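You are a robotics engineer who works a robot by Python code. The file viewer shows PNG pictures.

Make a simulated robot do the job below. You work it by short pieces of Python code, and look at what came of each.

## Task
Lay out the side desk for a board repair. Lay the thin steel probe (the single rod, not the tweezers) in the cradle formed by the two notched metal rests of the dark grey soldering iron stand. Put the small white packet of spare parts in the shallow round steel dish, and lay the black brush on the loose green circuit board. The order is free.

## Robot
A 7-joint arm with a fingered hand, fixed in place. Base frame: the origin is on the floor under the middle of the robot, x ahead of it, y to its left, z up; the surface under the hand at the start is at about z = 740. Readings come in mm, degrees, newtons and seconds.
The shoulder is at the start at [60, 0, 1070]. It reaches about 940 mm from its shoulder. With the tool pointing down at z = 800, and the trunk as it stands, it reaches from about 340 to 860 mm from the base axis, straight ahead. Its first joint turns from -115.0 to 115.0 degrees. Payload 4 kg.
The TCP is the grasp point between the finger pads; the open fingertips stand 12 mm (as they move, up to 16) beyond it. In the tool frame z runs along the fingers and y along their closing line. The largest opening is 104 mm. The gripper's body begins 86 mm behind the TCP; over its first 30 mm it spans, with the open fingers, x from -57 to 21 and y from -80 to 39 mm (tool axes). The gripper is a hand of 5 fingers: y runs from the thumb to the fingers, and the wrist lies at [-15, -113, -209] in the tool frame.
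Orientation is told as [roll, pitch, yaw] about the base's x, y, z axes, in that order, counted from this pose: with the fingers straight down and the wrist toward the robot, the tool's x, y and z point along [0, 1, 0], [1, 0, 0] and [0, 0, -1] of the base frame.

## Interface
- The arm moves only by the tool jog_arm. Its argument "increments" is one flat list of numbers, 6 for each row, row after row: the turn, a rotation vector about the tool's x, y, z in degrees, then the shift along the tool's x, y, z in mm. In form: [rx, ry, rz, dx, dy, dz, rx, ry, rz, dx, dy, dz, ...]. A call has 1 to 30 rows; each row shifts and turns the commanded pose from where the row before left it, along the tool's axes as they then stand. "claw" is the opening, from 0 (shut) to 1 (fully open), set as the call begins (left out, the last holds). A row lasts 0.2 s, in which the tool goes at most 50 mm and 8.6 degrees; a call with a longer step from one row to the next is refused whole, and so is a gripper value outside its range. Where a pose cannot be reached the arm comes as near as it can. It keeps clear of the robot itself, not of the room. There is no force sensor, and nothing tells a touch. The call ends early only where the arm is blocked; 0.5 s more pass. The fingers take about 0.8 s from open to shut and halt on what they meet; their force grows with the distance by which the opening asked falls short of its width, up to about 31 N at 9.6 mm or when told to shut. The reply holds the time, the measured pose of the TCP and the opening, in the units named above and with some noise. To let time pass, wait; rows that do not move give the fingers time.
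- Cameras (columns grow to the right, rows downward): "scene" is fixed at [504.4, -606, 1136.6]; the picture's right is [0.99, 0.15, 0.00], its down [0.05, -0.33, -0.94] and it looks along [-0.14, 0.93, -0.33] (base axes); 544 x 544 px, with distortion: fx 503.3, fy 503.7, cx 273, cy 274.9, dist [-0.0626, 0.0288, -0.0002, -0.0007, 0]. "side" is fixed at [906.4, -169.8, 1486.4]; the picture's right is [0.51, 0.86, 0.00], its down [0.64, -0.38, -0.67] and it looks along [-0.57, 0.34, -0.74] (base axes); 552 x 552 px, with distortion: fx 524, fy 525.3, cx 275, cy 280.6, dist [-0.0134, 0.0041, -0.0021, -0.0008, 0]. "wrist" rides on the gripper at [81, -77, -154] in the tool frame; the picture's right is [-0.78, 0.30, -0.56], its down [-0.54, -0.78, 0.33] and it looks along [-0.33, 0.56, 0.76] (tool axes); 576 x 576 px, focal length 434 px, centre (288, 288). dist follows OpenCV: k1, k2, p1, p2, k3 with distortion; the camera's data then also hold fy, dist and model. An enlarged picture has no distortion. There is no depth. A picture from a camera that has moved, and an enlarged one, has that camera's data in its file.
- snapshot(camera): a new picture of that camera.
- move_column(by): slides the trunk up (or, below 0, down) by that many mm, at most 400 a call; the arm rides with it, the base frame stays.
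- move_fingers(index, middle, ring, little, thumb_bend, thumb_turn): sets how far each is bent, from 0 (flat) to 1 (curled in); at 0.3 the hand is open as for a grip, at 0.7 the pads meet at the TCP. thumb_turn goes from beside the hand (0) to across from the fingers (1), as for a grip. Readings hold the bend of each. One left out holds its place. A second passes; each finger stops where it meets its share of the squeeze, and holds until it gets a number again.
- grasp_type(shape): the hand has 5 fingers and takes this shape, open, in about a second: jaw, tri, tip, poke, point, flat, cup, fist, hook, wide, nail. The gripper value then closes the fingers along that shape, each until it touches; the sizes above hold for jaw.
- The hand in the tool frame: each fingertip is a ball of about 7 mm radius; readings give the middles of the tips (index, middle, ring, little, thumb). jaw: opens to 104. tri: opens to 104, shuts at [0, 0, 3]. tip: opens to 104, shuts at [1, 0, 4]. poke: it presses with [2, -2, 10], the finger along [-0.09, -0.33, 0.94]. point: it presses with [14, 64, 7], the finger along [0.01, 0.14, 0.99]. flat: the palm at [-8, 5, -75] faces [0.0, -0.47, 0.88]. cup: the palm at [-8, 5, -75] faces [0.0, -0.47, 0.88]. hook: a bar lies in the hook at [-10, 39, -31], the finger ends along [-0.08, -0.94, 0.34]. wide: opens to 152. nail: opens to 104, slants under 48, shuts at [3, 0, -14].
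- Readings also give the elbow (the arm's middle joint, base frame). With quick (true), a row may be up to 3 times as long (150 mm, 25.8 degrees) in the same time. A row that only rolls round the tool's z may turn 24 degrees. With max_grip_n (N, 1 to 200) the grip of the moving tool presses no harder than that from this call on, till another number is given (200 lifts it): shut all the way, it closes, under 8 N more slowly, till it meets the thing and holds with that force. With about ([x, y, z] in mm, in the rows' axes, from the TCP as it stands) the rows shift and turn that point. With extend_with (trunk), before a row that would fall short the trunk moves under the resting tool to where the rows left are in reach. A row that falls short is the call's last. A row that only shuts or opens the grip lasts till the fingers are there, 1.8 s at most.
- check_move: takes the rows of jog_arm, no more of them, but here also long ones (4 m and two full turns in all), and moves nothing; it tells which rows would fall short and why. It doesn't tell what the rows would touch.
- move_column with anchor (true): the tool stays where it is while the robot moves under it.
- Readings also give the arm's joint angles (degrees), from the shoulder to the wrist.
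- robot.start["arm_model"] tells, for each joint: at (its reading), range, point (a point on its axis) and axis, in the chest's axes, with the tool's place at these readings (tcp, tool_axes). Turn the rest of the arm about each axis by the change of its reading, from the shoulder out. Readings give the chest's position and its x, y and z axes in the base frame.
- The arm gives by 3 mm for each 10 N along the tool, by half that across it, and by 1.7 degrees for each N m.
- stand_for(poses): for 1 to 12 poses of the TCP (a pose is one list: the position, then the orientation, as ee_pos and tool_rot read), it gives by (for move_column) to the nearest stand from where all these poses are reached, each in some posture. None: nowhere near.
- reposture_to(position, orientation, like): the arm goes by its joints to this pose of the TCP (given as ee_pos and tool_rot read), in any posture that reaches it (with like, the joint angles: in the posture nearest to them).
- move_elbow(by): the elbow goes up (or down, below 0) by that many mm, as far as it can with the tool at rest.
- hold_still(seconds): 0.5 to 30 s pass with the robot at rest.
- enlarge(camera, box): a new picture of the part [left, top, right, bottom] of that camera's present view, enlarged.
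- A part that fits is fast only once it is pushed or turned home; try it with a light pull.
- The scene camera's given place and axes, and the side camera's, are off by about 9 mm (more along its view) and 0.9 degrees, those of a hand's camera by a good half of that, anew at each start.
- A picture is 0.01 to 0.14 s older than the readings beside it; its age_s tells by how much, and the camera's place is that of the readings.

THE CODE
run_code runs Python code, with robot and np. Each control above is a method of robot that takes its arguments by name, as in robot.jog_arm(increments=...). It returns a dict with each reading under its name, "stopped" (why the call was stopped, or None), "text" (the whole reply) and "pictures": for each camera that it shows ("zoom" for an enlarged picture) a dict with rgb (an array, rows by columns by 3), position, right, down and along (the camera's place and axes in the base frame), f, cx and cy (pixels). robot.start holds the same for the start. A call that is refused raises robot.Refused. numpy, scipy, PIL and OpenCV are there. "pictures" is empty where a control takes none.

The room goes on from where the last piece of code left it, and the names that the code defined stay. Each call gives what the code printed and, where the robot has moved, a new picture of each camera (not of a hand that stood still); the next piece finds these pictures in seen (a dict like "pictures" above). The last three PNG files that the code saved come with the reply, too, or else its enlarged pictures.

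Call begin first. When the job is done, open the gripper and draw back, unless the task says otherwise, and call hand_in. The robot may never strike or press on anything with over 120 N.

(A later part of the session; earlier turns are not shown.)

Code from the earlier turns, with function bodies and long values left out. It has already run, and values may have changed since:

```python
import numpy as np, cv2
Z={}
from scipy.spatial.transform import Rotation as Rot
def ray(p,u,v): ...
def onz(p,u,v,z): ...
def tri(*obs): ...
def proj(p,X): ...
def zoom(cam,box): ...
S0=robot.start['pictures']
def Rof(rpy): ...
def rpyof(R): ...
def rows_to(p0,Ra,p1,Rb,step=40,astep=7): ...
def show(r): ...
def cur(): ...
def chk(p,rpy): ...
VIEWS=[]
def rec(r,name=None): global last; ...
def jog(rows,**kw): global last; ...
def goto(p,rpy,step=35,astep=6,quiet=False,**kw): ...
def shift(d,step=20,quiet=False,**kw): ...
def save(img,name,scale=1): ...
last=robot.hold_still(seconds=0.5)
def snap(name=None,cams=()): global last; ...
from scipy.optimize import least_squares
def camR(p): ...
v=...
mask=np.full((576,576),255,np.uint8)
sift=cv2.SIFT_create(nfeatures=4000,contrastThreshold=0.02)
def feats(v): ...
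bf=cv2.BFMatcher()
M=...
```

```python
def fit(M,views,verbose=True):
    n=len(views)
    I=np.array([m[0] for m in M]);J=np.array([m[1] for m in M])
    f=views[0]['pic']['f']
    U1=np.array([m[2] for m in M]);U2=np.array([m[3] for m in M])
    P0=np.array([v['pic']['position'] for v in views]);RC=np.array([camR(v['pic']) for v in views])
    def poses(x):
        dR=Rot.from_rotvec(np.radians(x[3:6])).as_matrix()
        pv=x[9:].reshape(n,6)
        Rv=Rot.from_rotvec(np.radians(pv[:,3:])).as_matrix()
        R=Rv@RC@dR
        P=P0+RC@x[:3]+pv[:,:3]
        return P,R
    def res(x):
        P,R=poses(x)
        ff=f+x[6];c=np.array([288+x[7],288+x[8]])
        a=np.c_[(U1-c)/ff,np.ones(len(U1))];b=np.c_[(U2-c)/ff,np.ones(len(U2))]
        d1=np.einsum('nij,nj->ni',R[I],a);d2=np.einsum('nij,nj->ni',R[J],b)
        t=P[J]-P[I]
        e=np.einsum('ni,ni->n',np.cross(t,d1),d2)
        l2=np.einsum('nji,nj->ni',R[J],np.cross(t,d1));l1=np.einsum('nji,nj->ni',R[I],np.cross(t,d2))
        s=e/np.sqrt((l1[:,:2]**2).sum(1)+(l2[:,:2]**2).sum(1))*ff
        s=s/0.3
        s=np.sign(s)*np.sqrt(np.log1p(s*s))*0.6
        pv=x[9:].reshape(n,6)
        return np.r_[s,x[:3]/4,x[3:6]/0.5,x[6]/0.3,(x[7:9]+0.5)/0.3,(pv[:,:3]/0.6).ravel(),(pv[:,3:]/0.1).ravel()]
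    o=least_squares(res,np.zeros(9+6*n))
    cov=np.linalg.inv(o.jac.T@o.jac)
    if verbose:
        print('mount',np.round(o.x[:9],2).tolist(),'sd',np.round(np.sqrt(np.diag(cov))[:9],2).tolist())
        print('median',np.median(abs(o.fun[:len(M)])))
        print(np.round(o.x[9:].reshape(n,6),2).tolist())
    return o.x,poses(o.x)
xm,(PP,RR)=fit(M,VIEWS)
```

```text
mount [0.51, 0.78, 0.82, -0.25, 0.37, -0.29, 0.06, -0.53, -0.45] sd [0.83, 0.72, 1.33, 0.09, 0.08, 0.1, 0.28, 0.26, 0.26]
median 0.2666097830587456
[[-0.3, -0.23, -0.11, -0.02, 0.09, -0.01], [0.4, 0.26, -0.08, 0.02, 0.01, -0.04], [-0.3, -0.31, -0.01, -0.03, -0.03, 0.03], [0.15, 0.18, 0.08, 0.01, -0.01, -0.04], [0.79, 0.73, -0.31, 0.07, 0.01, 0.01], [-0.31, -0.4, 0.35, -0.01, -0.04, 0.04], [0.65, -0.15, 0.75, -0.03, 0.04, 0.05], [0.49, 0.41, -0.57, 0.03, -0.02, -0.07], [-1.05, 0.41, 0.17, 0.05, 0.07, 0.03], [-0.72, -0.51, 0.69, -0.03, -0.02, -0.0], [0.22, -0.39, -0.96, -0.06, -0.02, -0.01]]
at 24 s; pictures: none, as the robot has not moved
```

```python
dRm=Rot.from_rotvec(np.radians(xm[3:6])).as_matrix()
def corr(p):
    q=dict(p);R=camR(p);q['position']=np.array(p['position'])+R@xm[:3];R=R@dRm
    q['right'],q['down'],q['along']=R[:,0],R[:,1],R[:,2]
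    s=p['f']/433.8
    q['cx']=p['cx']-0.5;q['cy']=p['cy']-0.5
    return q
W={}
for i,v in enumerate(VIEWS):
    q=corr(v['pic']);q['position']=PP[i];q['right'],q['down'],q['along']=RR[i].T;W[v['name']]=q
def crop(p,c,h=40,s=8):
    x0=int(round(c[0]))-h;y0=int(round(c[1]))-h
    Mx=np.array([[s,0,-x0*s+(s-1)/2],[0,s,-y0*s+(s-1)/2]],float)
    im=cv2.warpAffine(np.ascontiguousarray(p['rgb']).astype(np.uint8),Mx,(2*h*s,2*h*s),flags=cv2.INTER_CUBIC)
    return im,x0,y0
pts={'tip':[('v4',186,254),('v5',28,250),('v7',160,267),('v8',73,201),('v9',140,190),('v10',151,280)],
'boxFR':[('v5',252,342),('v6',226,284),('v8',246,354)],
'boxFL':[('v5',211,420),('v6',231,371),('v8',198,419),('v9',292,366)],
'boxBR':[('v5',202,305),('v6',164,277),('v8',216,307),('v7',252,386),('v10',320,322)],
'butt':[('v5',209,357),('v6',199,322),('v8',211,360),('v9',294,308)],
'board1':[('v2',162,560),('v1',297,533)],
'board4':[('v2',64,436),('v1',198,474),('start',270,430)],
'board3':[('v2',150,370),('v1',237,396),('start',292,379)],
'brushend':[('v1',18,387),('start',162,369)],
'post1a':[('v1',285,218),('v2',268,201),('v3',110,213)],
'post1b':[('v1',277,195),('v2',266,178),('v3',114,182)],
'post2b':[('v1',326,193),('v2',325,198),('v3',203,207)],
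}
for k,o in pts.items():
    X,e=tri(*[(W[a],u,v) for a,u,v in o]);print(k,X,e)
Xs=np.array([tri((W[VIEWS[m[0]]['name']],*m[2]),(W[VIEWS[m[1]]['name']],*m[3]))[0] for m in M])
import collections
sel=(Xs[:,0]<600)&(Xs[:,2]<760)
print(sorted(collections.Counter(np.round(Xs[sel,2]).astype(int)).items()))
```

```text
tip [627.2  60.9 743. ] [0.2 0.5 0.4 0.2 0.1 0.1]
boxFR [640.4 -83.9 764.9] [0.3 0.7 0.4]
boxFL [581.5 -77.  765.4] [0.3 0.4 0.4 0.2]
boxBR [645.1 -41.6 764.3] [0.5 0.2 0.1 0.4 0.3]
butt [613.9 -58.5 768.2] [0.6 0.3 0.6 1.2]
board1 [265.6 187.8 742.4] [0.1 0.1]
board4 [274.2 281.8 740.7] [0.5 0.2 0.7]
board3 [336.4 276.7 742.2] [0.3 0.4 0.1]
brushend [274.9 412.8 746. ] [0.1 0.1]
post1a [474.  316.7 791.6] [0.5 0.  0.5]
post1b [489.9 331.9 791. ] [0.7 0.8 0.1]
post2b [530.9 289.7 792.2] [0.7 0.6 0.2]
[(np.int64(695), 1), (np.int64(703), 1), (np.int64(707), 1), (np.int64(708), 1), (np.int64(710), 3), (np.int64(711), 3), (np.int64(713), 1), (np.int64(714), 3), (np.int64(716), 3), (np.int64(717), 1), (np.int64(718), 1), (np.int64(719), 1), (np.int64(721), 1), (np.int64(722), 3), (np.int64(723), 1), (np.int64(724), 1), (np.int64(727), 3), (np.int64(728), 2), (np.int64(729), 2), (np.int64(730), 1), (np.int64(731), 2), (np.int64(732), 2), (np.int64(733), 4), (np.int64(734), 3), (np.int64(735), 3), (np.int64(736), 3), (np.int64(737), 6), (np.int64(738), 12), (np.int64(739), 12), (np.int64(740), 15), (np.int64(741), 39), (np.int64(742), 159), (np.int64(743), 428), (np.int64(744), 463), (np.int64(745), 57), (np.int64(746), 20), (np.int64(747), 7), (np.int64(748), 13), (np.int64(749), 6), (np.int64(750), 7), (np.int64(751), 16), (np.int64(752), 7), (np.int64(753), 6), (np.int64(754), 3), (np.int64(755), 1), (np.int64(756), 2), (np.int64(757), 1), (np.int64(758), 1), (np.int64(759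), 2), (np.int64(760), 1)]
at 24 s; pictures: none, as the robot has not moved
```

```python
goto([600,-10,830],[0,0,-6])
z1=corr(zoom('wrist',[60,200,300,440]))
for sh in ['tri','tip','nail']:
    r=robot.grasp_type(shape=sh); print(sh,r['opening'],r['bend'],r['fingertips'])
    for c in [0.3,0.15,0.05]:
        r=jog([[0]*6]*2,claw=c); print(' ',c,r['opening'],r['bend'],r['fingertips'])
    z=zoom('scene',[350,280,490,420]); save(z['rgb'],'shape_'+sh)
```

```text
t 25.3 pos [598.7, -11.2, 830.5] rot [0.1, -0.2, -6.1] open 103.6 stopped None q [-5.2, 41.7, -9.0, 105.5, -27.8, -4.6, 35.1] elbow [294.4, 22.0, 1329.9]
tri 101.9 [0.31, 0.3, 0.93, 0.93, 0.3, 0.97] [[8.4, 57.8, 3.1], [-8.9, 58.8, 4.5], [-24.9, -6.9, -53.1], [-36.2, -9.3, -56.4], [-0.1, -59.4, 2.3]]
  0.3 31.1 [0.58, 0.58, 0.95, 0.96, 0.58, 1.0] [[8.9, 21.9, 3.7], [-8.5, 23.2, 3.4], [-25.4, -7.0, -56.2], [-36.8, -9.0, -61.4], [0.1, -24.7, 3.0]]
  0.15 12.1 [0.64, 0.64, 0.95, 0.96, 0.66, 1.0] [[9.5, 14.9, 3.2], [-8.3, 13.6, 3.7], [-25.4, -7.0, -56.2], [-36.8, -7.9, -62.1], [-0.8, -13.9, 3.8]]
  0.05 3.9 [0.67, 0.68, 0.95, 0.96, 0.69, 1.0] [[9.3, 9.9, 3.8], [-8.9, 10.3, 4.9], [-24.7, -7.6, -54.7], [-36.1, -8.3, -62.9], [-0.1, -11.0, 2.7]]
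tip 97.6 [0.31, 0.92, 0.95, 0.96, 0.33, 0.98] [[1.4, 57.7, 1.9], [-9.2, -5.1, -45.2], [-24.7, -7.6, -54.7], [-36.1, -8.3, -62.9], [-0.2, -58.3, 2.4]]
  0.3 30.3 [0.58, 0.93, 0.95, 0.96, 0.58, 1.0] [[-0.3, 22.4, 3.3], [-8.9, -4.4, -47.1], [-24.4, -7.4, -56.0], [-36.9, -8.6, -62.0], [0.3, -22.8, 3.3]]
  0.15 12.9 [0.64, 0.93, 0.95, 0.96, 0.65, 1.0] [[1.6, 14.3, 3.9], [-8.9, -4.4, -47.1], [-25.3, -7.2, -54.8], [-36.6, -7.7, -61.2], [-0.2, -15.1, 3.2]]
  0.05 6.2 [0.67, 0.93, 0.95, 0.96, 0.68, 1.0] [[1.2, 9.3, 4.0], [-8.9, -4.4, -47.1], [-25.3, -7.2, -54.8], [-36.9, -8.8, -62.4], [-0.1, -11.0, 3.2]]
nail 97.3 [0.31, 0.93, 0.95, 0.96, 0.33, 0.97] [[-0.1, 57.8, 1.2], [-8.9, -4.4, -47.1], [-25.3, -7.2, -54.8], [-37.1, -8.5, -61.3], [0.3, -59.2, 1.4]]
  0.3 31.8 [0.7, 0.93, 0.95, 0.96, 0.5, 1.0] [[1.9, 23.2, -13.6], [-8.9, -4.4, -47.1], [-25.3, -7.2, -54.8], [-36.1, -8.1, -61.8], [2.0, -24.3, -15.0]]
  0.15 15.1 [0.73, 0.93, 0.95, 0.96, 0.5, 1.0] [[2.9, 13.8, -14.0], [-8.2, -3.7, -48.3], [-25.5, -6.7, -55.8], [-36.7, -7.6, -61.7], [2.8, -14.9, -15.3]]
  0.05 5.4 [0.74, 0.93, 0.95, 0.96, 0.5, 1.0] [[5.0, 9.6, -12.7], [-9.3, -4.9, -47.2], [-24.6, -6.7, -55.7], [-37.4, -8.2, -61.6], [2.8, -11.1, -14.9]]
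at 41 s; pictures: scene, wrist, side, shape_tri.png, shape_tip.png, shape_nail.png
```

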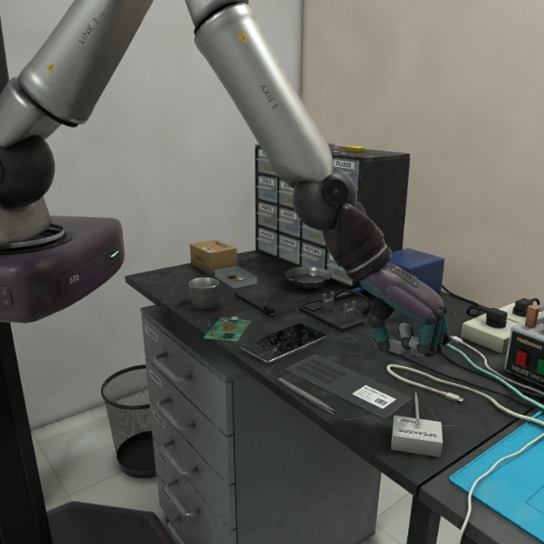

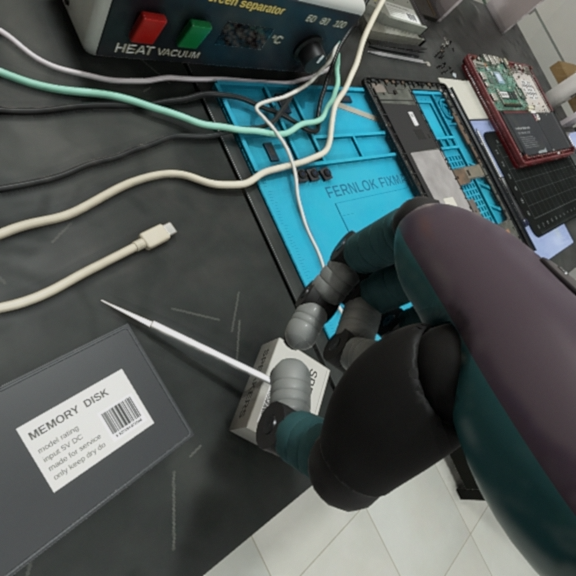

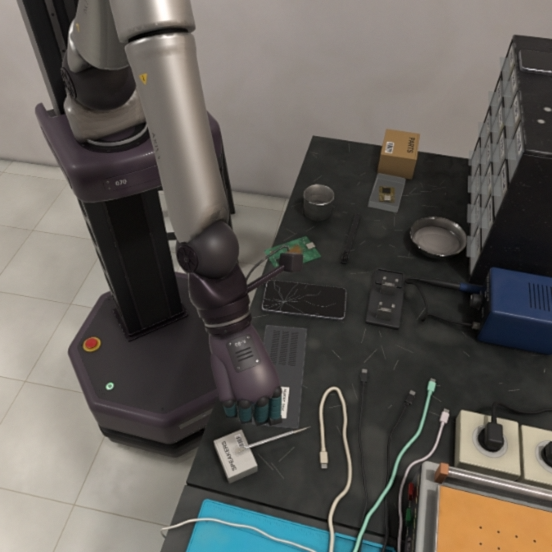

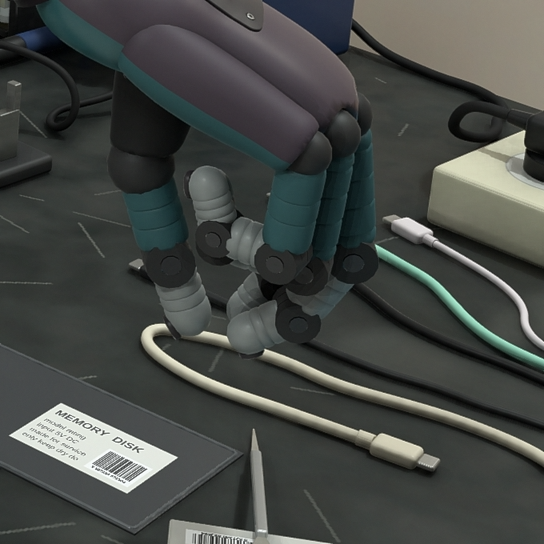

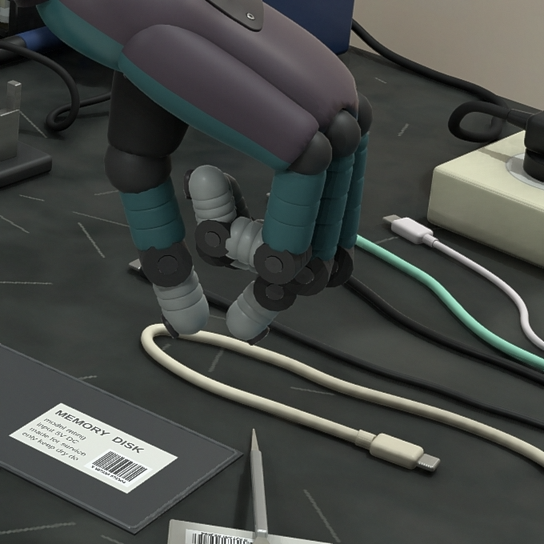

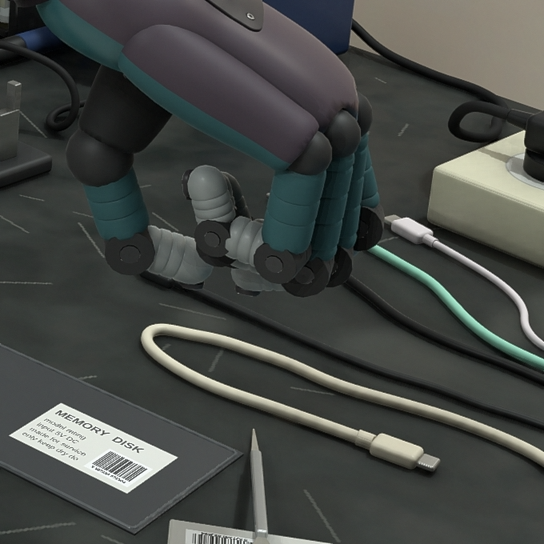

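```python
z1=corr(zoom('wrist',[90,240,330,480])); save(z1['rgb'],'a')
z=zoom('scene',[360,310,450,400]); save(z['rgb'],'b')
z2=corr(zoom('wrist',[240,290,350,400])); 
im=z2['rgb'].copy()
p0,Ra=cur()
for t in np.array(last['fingertips'])[[0,4]]:
    X=p0+Ra@t;u=proj(z2,X);d=(X-z2['position'])@z2['along']
    cv2.circle(im,(int(u[0]),int(u[1])),int(7*z2['f']/d),(255,0,0),1)
save(im,'c')
```

```text
at 41 s; pictures: a.png, b.png, c.png
```

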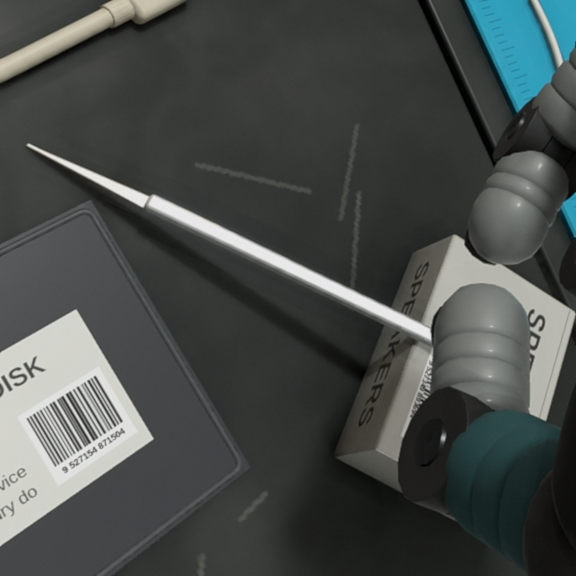

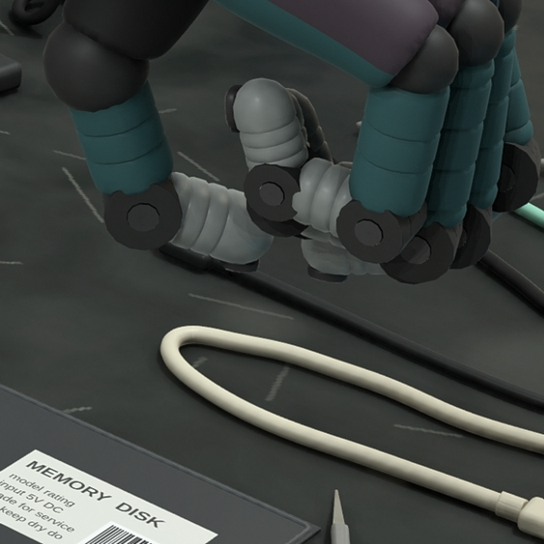

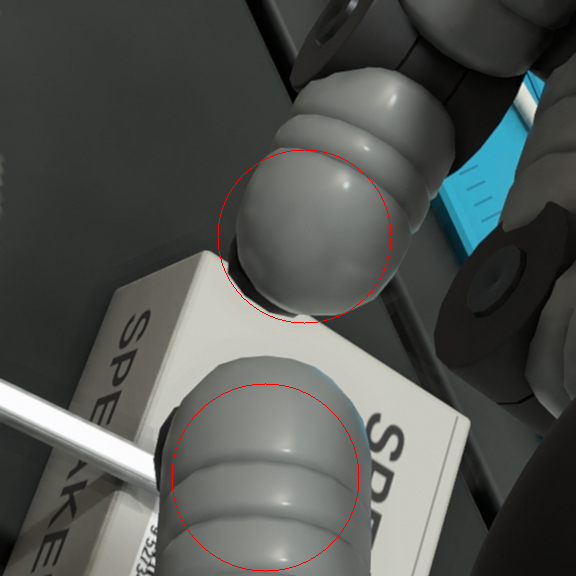

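```python
def sheet(items,name,h=18,s=8,cols=4):
    ims=[]
    for lab,p,c in items:
        im,x0,y0=crop(p,c,h,s)
        cx=int((c[0]-x0)*s+(s-1)/2);cy=int((c[1]-y0)*s+(s-1)/2)
        cv2.drawMarker(im,(cx,cy),(255,0,0),cv2.MARKER_CROSS,14,1)
        cv2.putText(im,lab,(3,14),0,0.45,(255,255,0),1)
        ims.append(im)
    while len(ims)%cols: ims.append(np.zeros_like(ims[0]))
    save(np.vstack([np.hstack(ims[i:i+cols]) for i in range(0,len(ims),cols)]),name)
neck,e=tri((z1,148,202),(W['v6'],28,321),(W['v7'],173,300),(W['v9'],180,219),(W['v5'],75,276));print(neck,e)
tip=np.array([627.2,60.9,743.])
back,e=tri((W['v6'],176,321),(W['v7'],219,407),(W['v9'],279,296),(W['v5'],189,345));print(back,e)
butt=np.array([613.9,-58.5,768.2])
sheet([(k+n,W[k],proj(W[k],X)) for n,X in [('neck',neck),('back',back),('butt',butt)] for k in ['v5','v6','v7','v9']],'a')
d=(neck-back);print(np.linalg.norm(d),np.degrees(np.arctan2(d[0],d[1])),np.degrees(np.arcsin(d[2]/np.linalg.norm(d))))
d=(tip-back);print(np.linalg.norm(d),np.degrees(np.arctan2(d[0],d[1])),np.degrees(np.arcsin(d[2]/np.linalg.norm(d))))
```

```text
[623.2  32.4 752.2] [0.6 0.2 1.2 0.8 0.8]
[614.7 -43.5 769.4] [0.3 0.4 0.1 0.6]
78.35994526343022 6.398774880696111 -12.659009727303918
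108.45075381284205 6.84866185143153 -14.073208664735597
at 41 s; pictures: a.png
```

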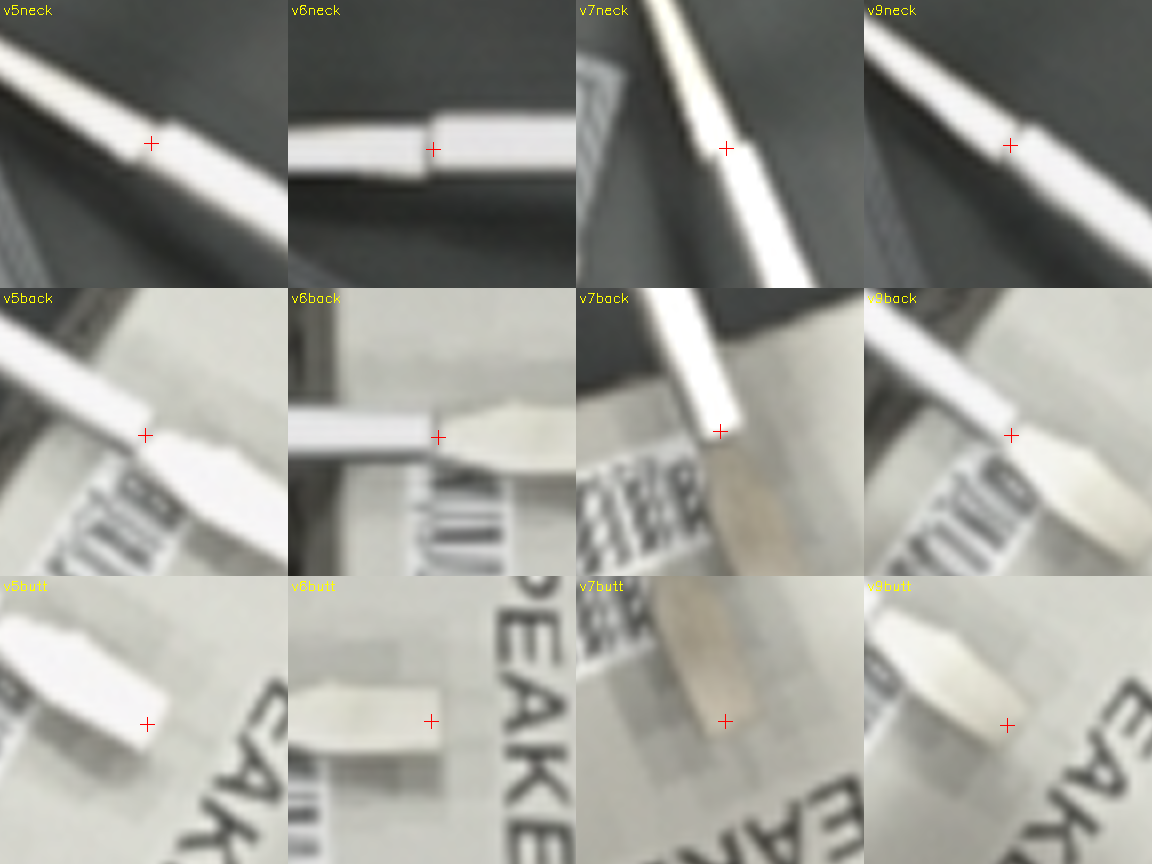

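```python
K3={'tip':([627.2,60.9,743.],('d',474,183),('e',271,105)),
'FL':([581.5,-77,765],('d',95,239),('e',160,319)),
'FR':([640.4,-83.9,764.9],('d',151,386),('e',406,358)),
'BR':([645.1,-41.6,764.6],('d',265,335),('e',397,256)),
'p1a':([474,316.7,791.6],('f',250,218),('a',217,218)),
'p1b':([489.9,331.9,791.3],('f',306,230),('a',257,208)),
'p2b':([530.9,289.7,792.0],('f',290,346),('a',363,253)),
'b1':([265.6,187.8,742],('c',43,348),('b',117,434)),
'b3':([336.4,276.7,742],('c',302,374),('b',352,347)),
'b4':([274.2,281.8,741.5],('c',236,282),('b',201,332))}
FIX={}
def applyfix(p,x):
    q=dict(p);q['position']=np.array(p['position'])+x[:3];R=Rot.from_rotvec(np.radians(x[3:])).as_matrix()@camR(p)
    q['right'],q['down'],q['along']=R.T;return q
for cam,ix in (('side',1),('scene',2)):
    def res(x):
        return np.r_[np.concatenate([proj(applyfix(Z[o[ix][0]],x),o[0])-o[ix][1:] for o in K3.values()])/2,x[:3]/10,x[3:]/0.9]
    o=least_squares(res,np.zeros(6));FIX[cam]=o.x;print(cam,o.x,o.fun[:-6]*2)
def zz(cam,box):
    p=zoom(cam,box)
    return corr(p) if cam=='wrist' else applyfix(p,FIX[cam])
ZF={k:applyfix(Z[k],FIX['scene' if k in 'abe' else 'side']) for k in Z}
old={'probe tip':[('d',474,183),('e',271,105)],
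'probe butt':[('d',175,280),('e',284,269)],
'probe neck':[('d',407,204),('e',274,135)],
'box BL':[('d',203,194),('e',166,222)],
'box FRb':[('d',157,405),('e',397,428)],
'post1a':[('f',250,218),('a',217,218)],
'post1b':[('f',306,230),('a',257,208)],
'post2a':[('f',232,335),('a',323,265)],
'post2b':[('f',290,346),('a',363,253)],
'notch1':[('f',272,248),('a',237,244)],
'notch2':[('f',256,364),('a',343,291)],
'board2':[('c',105,444),('b',282,453)],
'brush end':[('c',471,179),('b',274,211)],
'brush head':[('c',406,402),('b',458,320)],
'conn':[('c',254,323),('b',271,334)],
'chip':[('c',121,394),('b',240,420)]}
for k,o in old.items():
    X,e=tri(*[(ZF[a],u,v) for a,u,v in o]);print(k,X,e)
r=robot.grasp_type(shape='tri');last=r
r=jog([[0]*6]*2,claw=0.25)
Rg=Rof([-13,0,-6.5]); G=np.array([619.2,-4,759.3])
Pg=G-Rg@np.array([0,-0.5,3.7])
goto(Pg-Rg[:,2]*30,Rg,step=15)
def circles(p,tips=(0,1,4),pts=()):
    im=np.ascontiguousarray(p['rgb']).astype(np.uint8).copy()
    p0,Ra=cur()
    for t in np.array(last['fingertips'])[list(tips)]:
        X=p0+Ra@t;u=proj(p,X);d=(X-p['position'])@p['along']
        cv2.circle(im,(int(u[0]),int(u[1])),int(7*p['f']/d),(255,0,0),1)
    for X in pts:
        u=proj(p,X);cv2.drawMarker(im,(int(u[0]),int(u[1])),(0,255,0),cv2.MARKER_CROSS,12,1)
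    return im
def around(cam,X,h):
    if cam=='wrist':
        p=robot.snapshot(camera='wrist')['pictures']['wrist'];u=proj(corr(p),X);n=576
    else:
        u=proj(applyfix(S0[cam],FIX[cam]),X);n=544 if cam=='scene' else 552
    u=np.clip(u,h,n-h)
    return zz(cam,[round(u[0])-h,round(u[1])-h,round(u[0])+h,round(u[1])+h])
for c,h in (('wrist',130),('scene',45),('side',50)):
    save(circles(around(c,G+[0,0,10],h),pts=[G,tip,neck,back]),'z_'+c)
```

```text
side [-3.3  1.   5.7 -0.3 -1.   0.1] [-1.9  3.3  1.1 -1.4  1.6 -1.6 -1.4  1.   0.8 -0.2  1.3 -0.1 -0.4 -2.3 -1.2 -0.4  1.3  0.5 -1.4  1.7]
scene [ 5.7 -1.4 12.6  0.4 -0.4  0.1] [ 1.7  6.2  0.2 -3.7 -0.3 -0.8 -0.1  1.5 -1.  -1.1  0.6 -1.5 -2.6 -2.7 -0.5 -0.4  0.3  1.3  1.6  1.4]
probe tip [626.8  61.9 744.4] [0.1 0.1]
probe butt [613.2 -60.3 770.8] [0.2 0.2]
probe neck [623.7  32.9 751.9] [0.2 0.2]
box BL [586.2 -34.6 764.1] [0.1 0.1]
box FRb [640.5 -83.7 743.8] [0.4 0.4]
post1a [474.2 316.2 791.5] [0.3 0.3]
post1b [489.6 331.6 790.8] [0.2 0.2]
post2a [516.7 274.  791.5] [0.2 0.2]
post2b [531.7 289.4 791.2] [0.3 0.3]
notch1 [482.5 323.3 778. ] [0.1 0.1]
notch2 [525.  281.5 778.2] [0.2 0.2]
board2 [328.6 182.2 742.5] [0.4 0.4]
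brush end [274.3 411.6 744.8] [0.1 0.1]
brush head [374.7 303.  745.7] [0.1 0.1]
conn [304.6 271.8 748. ] [0.1 0.1]
chip [308.6 202.  744.3] [0.1 0.1]
t 45.6 pos [621.4, 6.4, 794.0] rot [-12.8, 0.2, -6.5] open 23.7 stopped None q [-28.2, 54.1, -29.4, 98.0, -19.2, 0.0, 38.1] elbow [307.4, 133.7, 1276.8]
at 46 s; pictures: scene, wrist, side, z_wrist.png, z_scene.png, z_side.png
```

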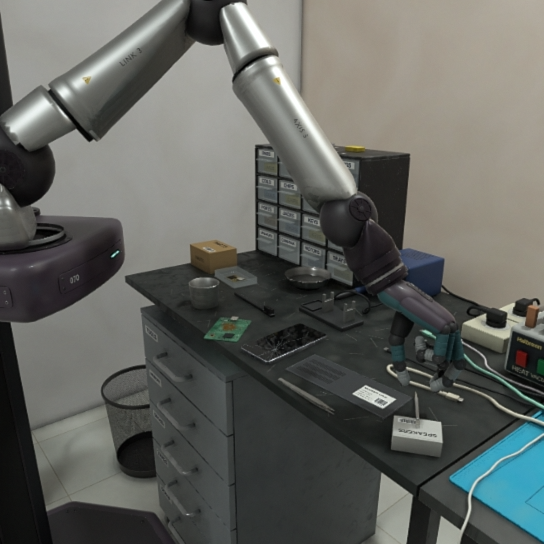

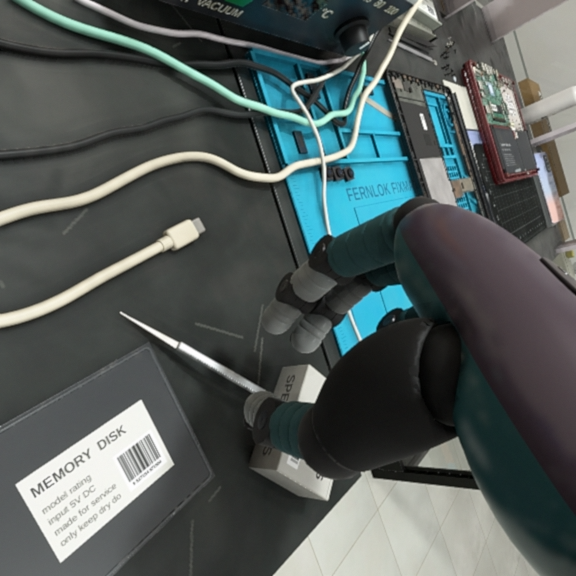

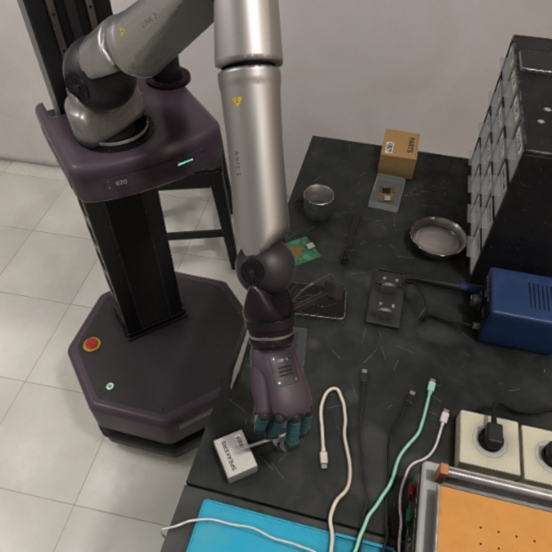

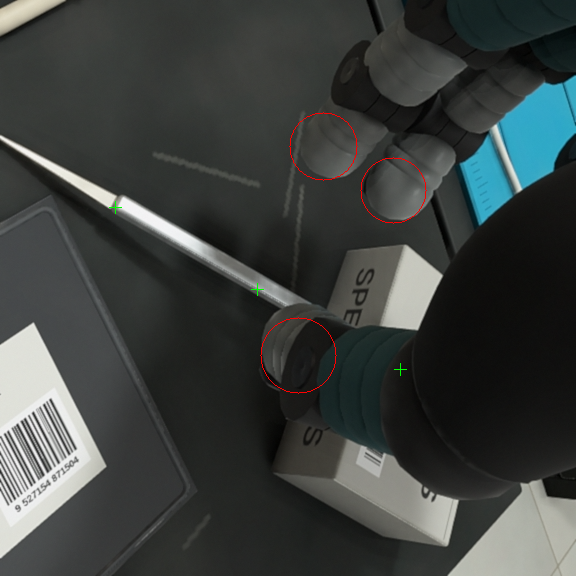

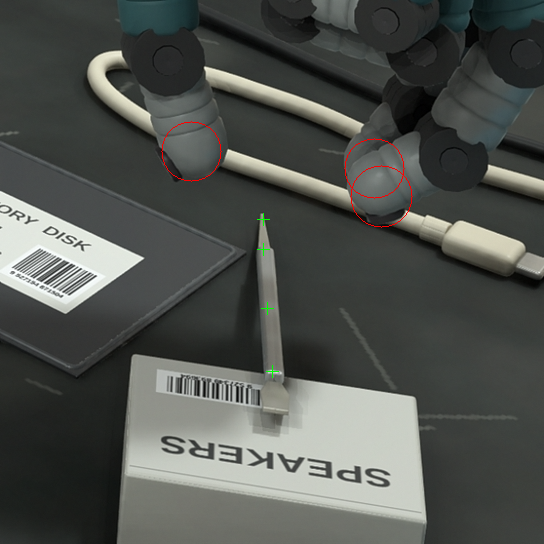

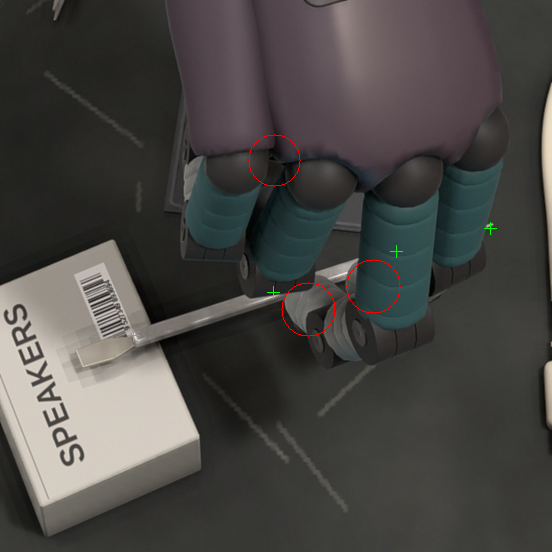

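```python
def meas(n=3):
    global last
    ps=[];rs=[];ts=[]
    for i in range(n):
        last=robot.hold_still(seconds=0.5);ps.append(last['ee_pos']);rs.append(last['tool_rot']);ts.append(last['fingertips'])
    last=dict(last);last['ee_pos']=np.mean(ps,0);last['tool_rot']=np.mean(rs,0);last['fingertips']=np.mean(ts,0)
    return last['ee_pos'],last['tool_rot']
def fine(p,R,step=6,n=2,tol=0.7):
    for i in range(n):
        goto(p,R,step=step,quiet=True);m=meas()
        if np.linalg.norm(m[0]-p)<tol: break
    print('at',m[0],m[1],'err',m[0]-p)
meas()
fine(Pg-Rg[:,2]*12,Rg,n=1)
fine(Pg,Rg,step=4)
print(last['fingertips'])
for c,h in (('wrist',110),('scene',45),('side',50)):
    save(circles(around(c,G+[0,0,3],h),pts=[G,tip,neck,back]),'z_'+c)
```

```text
at [620.2  -2.4 774.1] [-13.2  -0.3  -6.6] err [ 0.1 -1.9 -0.5]
at [620.1  -3.1 764.5] [-12.8   0.   -6.5] err [0.3 0.1 1.6]
[[  9.4  19.8   3.6]
 [ -9.5  20.3   4. ]
 [-24.6  -6.7 -55.7]
 [-36.7  -7.8 -61.2]
 [ -0.7 -21.1   2.7]]
at 54 s; pictures: scene, wrist, side, z_wrist.png, z_scene.png, z_side.png
```

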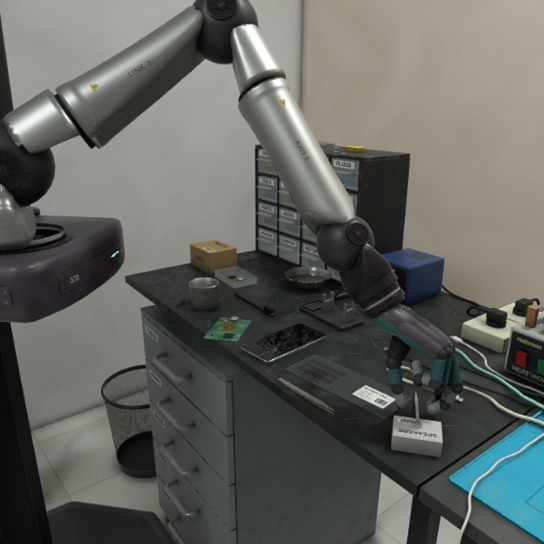

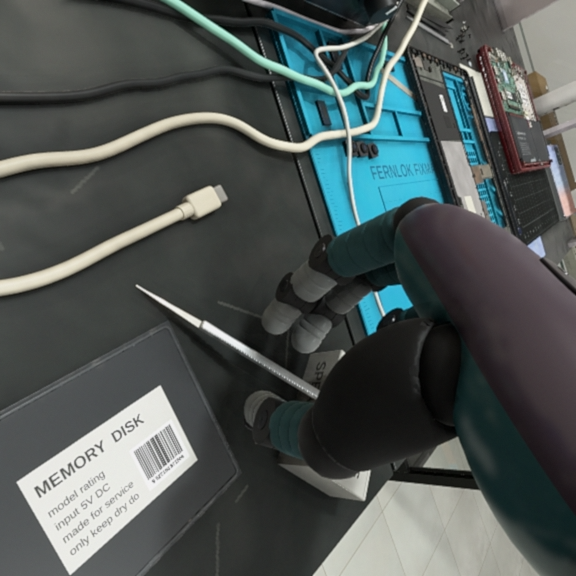

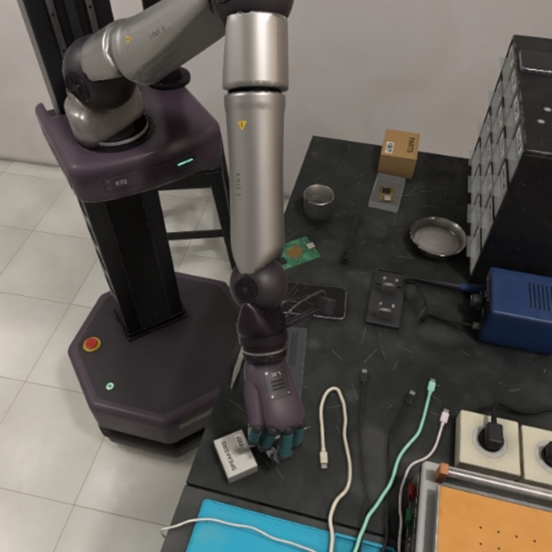

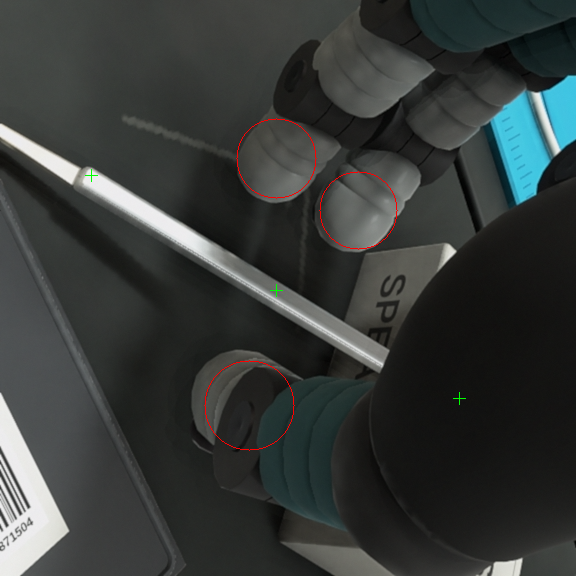

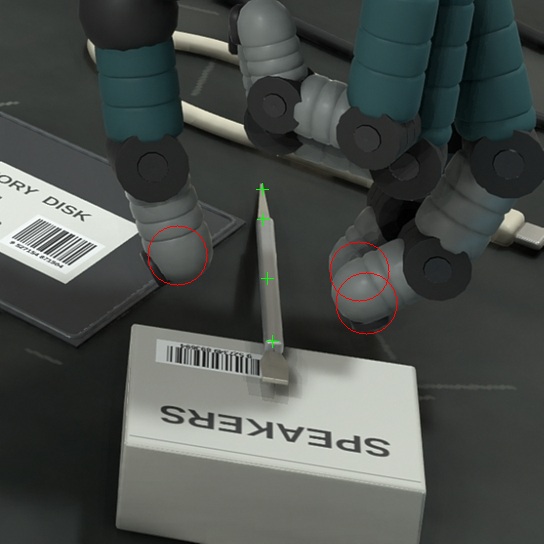

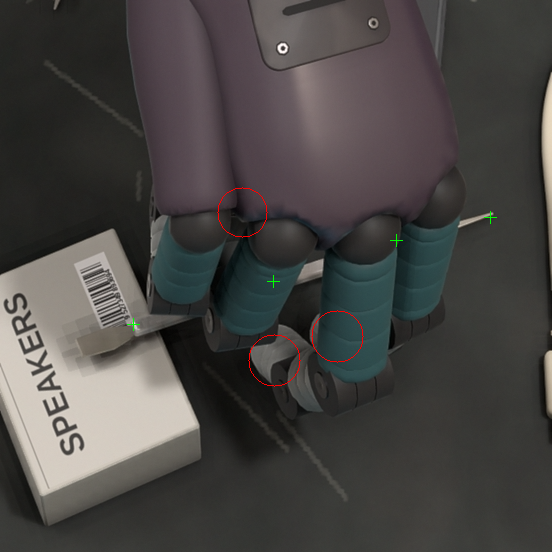

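```python
jog([[0,0,0,0,0,2.2]]);print(meas(),Pg)
r=jog([[0]*6]*2,claw=0.12,max_grip_n=6);print(r['opening'],r['fingertips'])
save(circles(around('scene',G,35),pts=[G]),'pre')
r=jog([[0]*6]*6,claw=0.0,max_grip_n=6);show(r);meas();print(last['opening'],last['fingertips'])
for c,h in (('wrist',110),('scene',35)):
    save(circles(around(c,G+[0,0,3],h),pts=[G,tip,neck,back]),'z_'+c)
```

```text
(array([619.6,  -5.1, 762.7]), array([-12.8,   0. ,  -6.5])) [619.8  -3.2 762.9]
12.0 [[9.7, 13.1, 3.7], [-8.5, 14.1, 4.1], [-24.6, -6.7, -55.7], [-36.7, -7.8, -61.2], [-0.6, -14.2, 3.2]]
t 59.2 pos [619.5, -4.5, 762.5] rot [-12.8, -0.1, -6.5] open 0.0 stopped None q [-28.2, 59.2, -30.7, 97.5, -17.6, -4.5, 38.8] elbow [326.0, 140.8, 1250.9]
0.0 [[  9.3   4.8   5.1]
 [ -8.5   6.    4.2]
 [-24.6  -4.1 -65.2]
 [-37.1  -6.  -71.2]
 [  0.5  -9.4   3.1]]
at 61 s; pictures: scene, wrist, side, pre.png, z_wrist.png, z_scene.png
```

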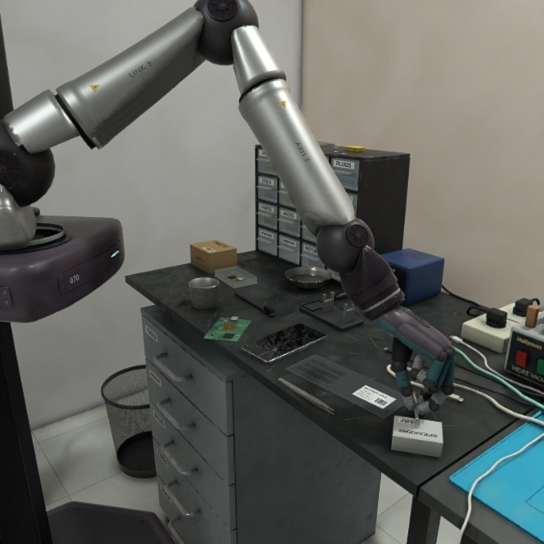

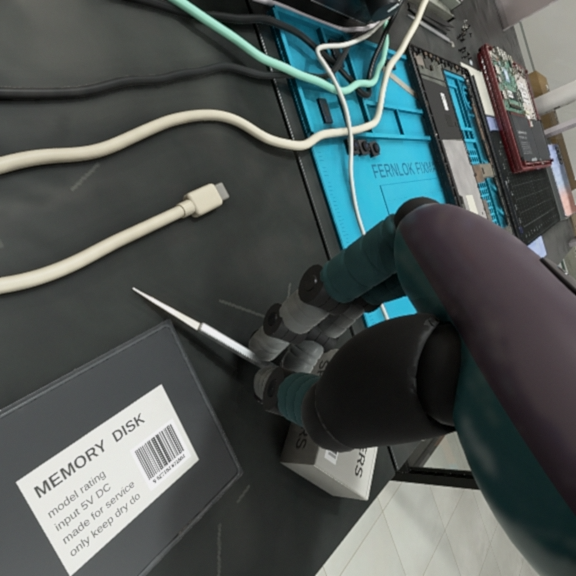

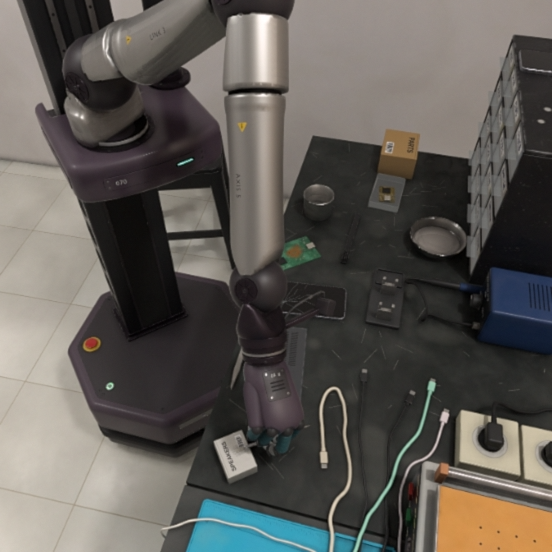

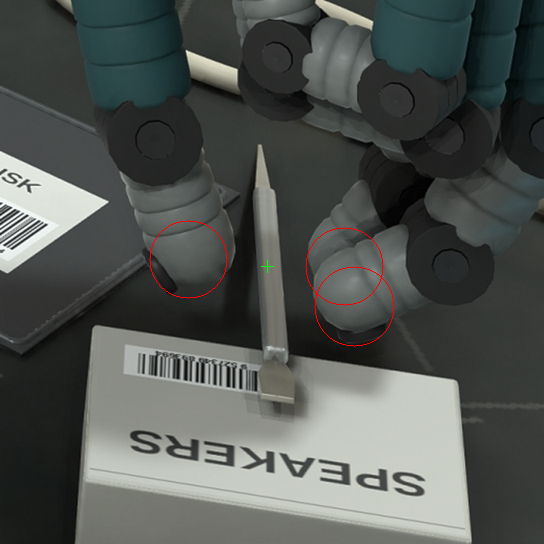

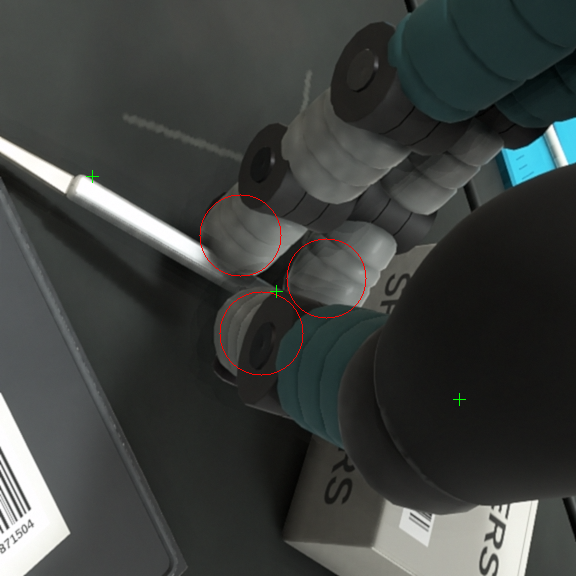

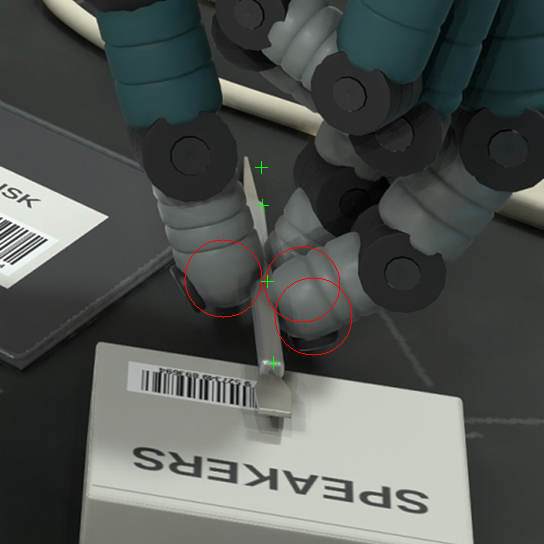

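```python
shift([0,0,12],step=3);meas();print(last['opening'],last['fingertips'])
for c,h in (('wrist',130),('scene',35),('side',50)):
    p=around(c,G+[0,0,12],h);Z['h'+c]=p
    save(circles(p,pts=[]),'z_'+c)
```

```text
t 62.0 pos [619.5, -5.0, 773.0] rot [-12.8, 0.0, -6.5] open 0.0 stopped None q [-27.9, 57.2, -30.4, 98.1, -18.2, -3.5, 38.3] elbow [319.8, 139.9, 1260.0]
0.0 [[  9.    3.9   3.9]
 [ -8.4   4.2   3.5]
 [-24.6  -4.1 -65.2]
 [-37.1  -6.  -71.2]
 [  0.8  -6.3   2. ]]
at 64 s; pictures: scene, wrist, side, z_wrist.png, z_scene.png, z_side.png
```

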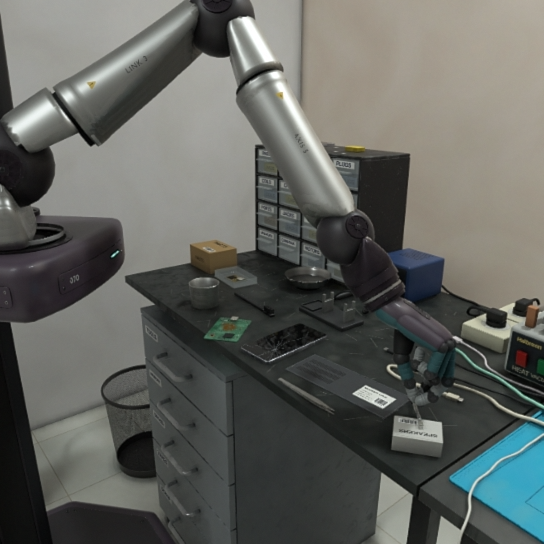

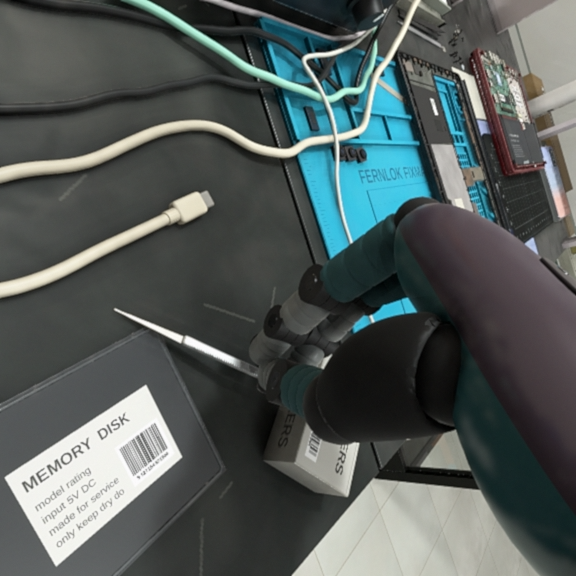

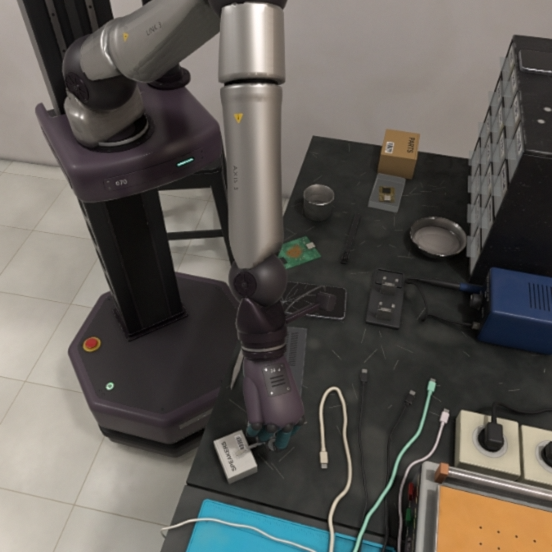

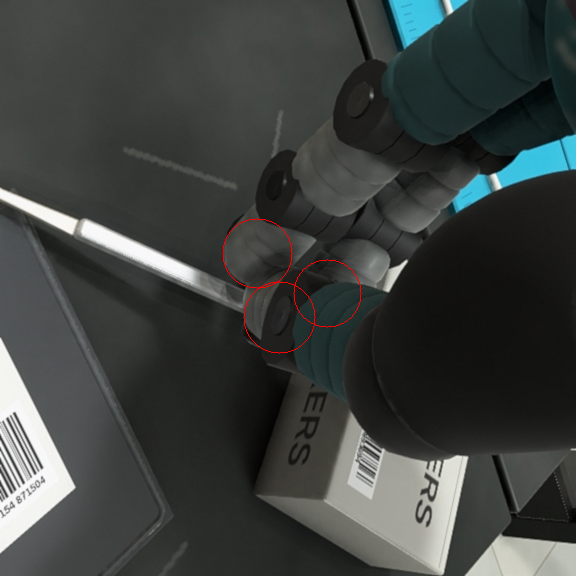

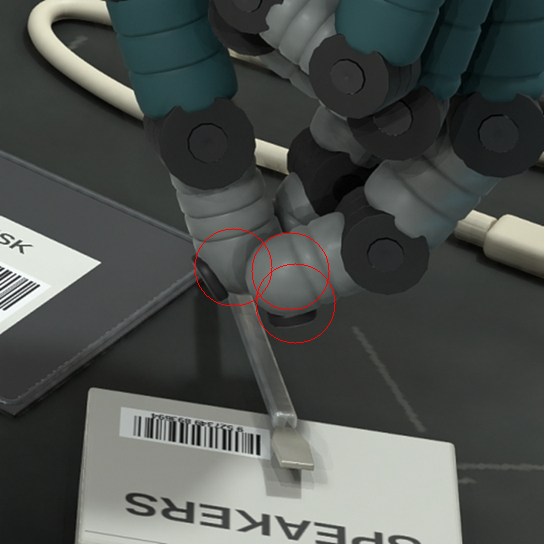

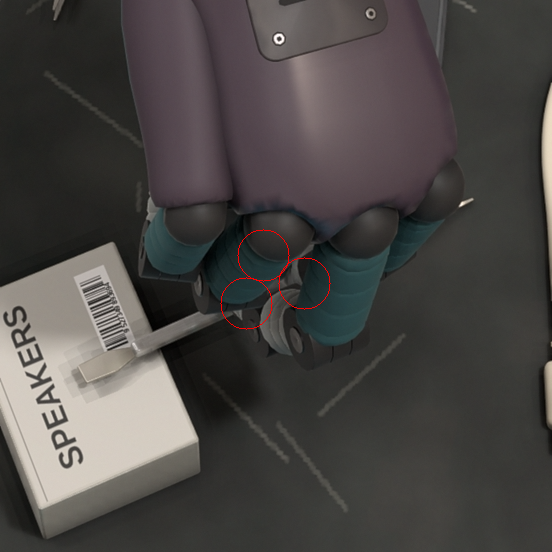

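```python
Rm=Rot.from_matrix([Rof(v['rot']).T@camR(v['pic']) for v in VIEWS]).mean().as_matrix()
Pm=np.mean([Rof(v['rot']).T@(v['pic']['position']-v['pos']) for v in VIEWS],0)
Pm=Pm+Rm@xm[:3];Rm=Rm@dRm;print(Pm)
def toolcam(p):
    q=dict(p);q['position']=Pm;q['right'],q['down'],q['along']=Rm.T;return q
def avgcam(p):
    p0,Ra=cur();q=dict(p);R=Ra@Rm
    q['position']=0.7*(p0+Ra@Pm)+0.3*np.array(p['position']);q['right'],q['down'],q['along']=R.T;return q
shift([0,0,25],step=10)
jog([[0]*6]*2,claw=0.6)
RV=[]
for p,rpy in (([590,0,800],[0,0,0]),([660,-10,800],[0,0,0]),([640,-20,800],[0,20,0])):
    goto(p,rpy,step=20);meas()
    q=avgcam(around('wrist',[615,5,757],130));RV.append(q);save(q['rgb'],'r%d'%len(RV))
```

```text
[  80.1  -76.3 -154.2]
t 64.6 pos [619.8, -4.3, 798.1] rot [-12.8, -0.1, -6.5] open 0.0 stopped None q [-27.1, 53.2, -29.4, 98.9, -19.3, -0.9, 36.9] elbow [310.0, 128.3, 1281.1]
t 67.2 pos [589.6, 1.5, 800.2] rot [-0.3, -0.4, 0.2] open 61.3 stopped None q [-5.8, 45.4, -9.6, 106.8, -32.8, -11.1, 35.5] elbow [310.3, 25.9, 1316.3]
t 70.7 pos [659.7, -10.9, 799.7] rot [-0.2, 0.1, 0.1] open 61.3 stopped None q [5.6, 51.4, 3.5, 91.3, -38.9, 0.3, 34.5] elbow [331.5, -29.2, 1287.6]
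t 73.5 pos [640.5, -19.8, 799.7] rot [0.4, 20.1, 0.1] open 61.3 stopped None q [20.6, 58.2, 27.4, 77.5, -36.8, 35.1, 19.6] elbow [339.9, -104.2, 1255.3]
at 75 s; pictures: scene, wrist, side, r1.png, r2.png, r3.png
```

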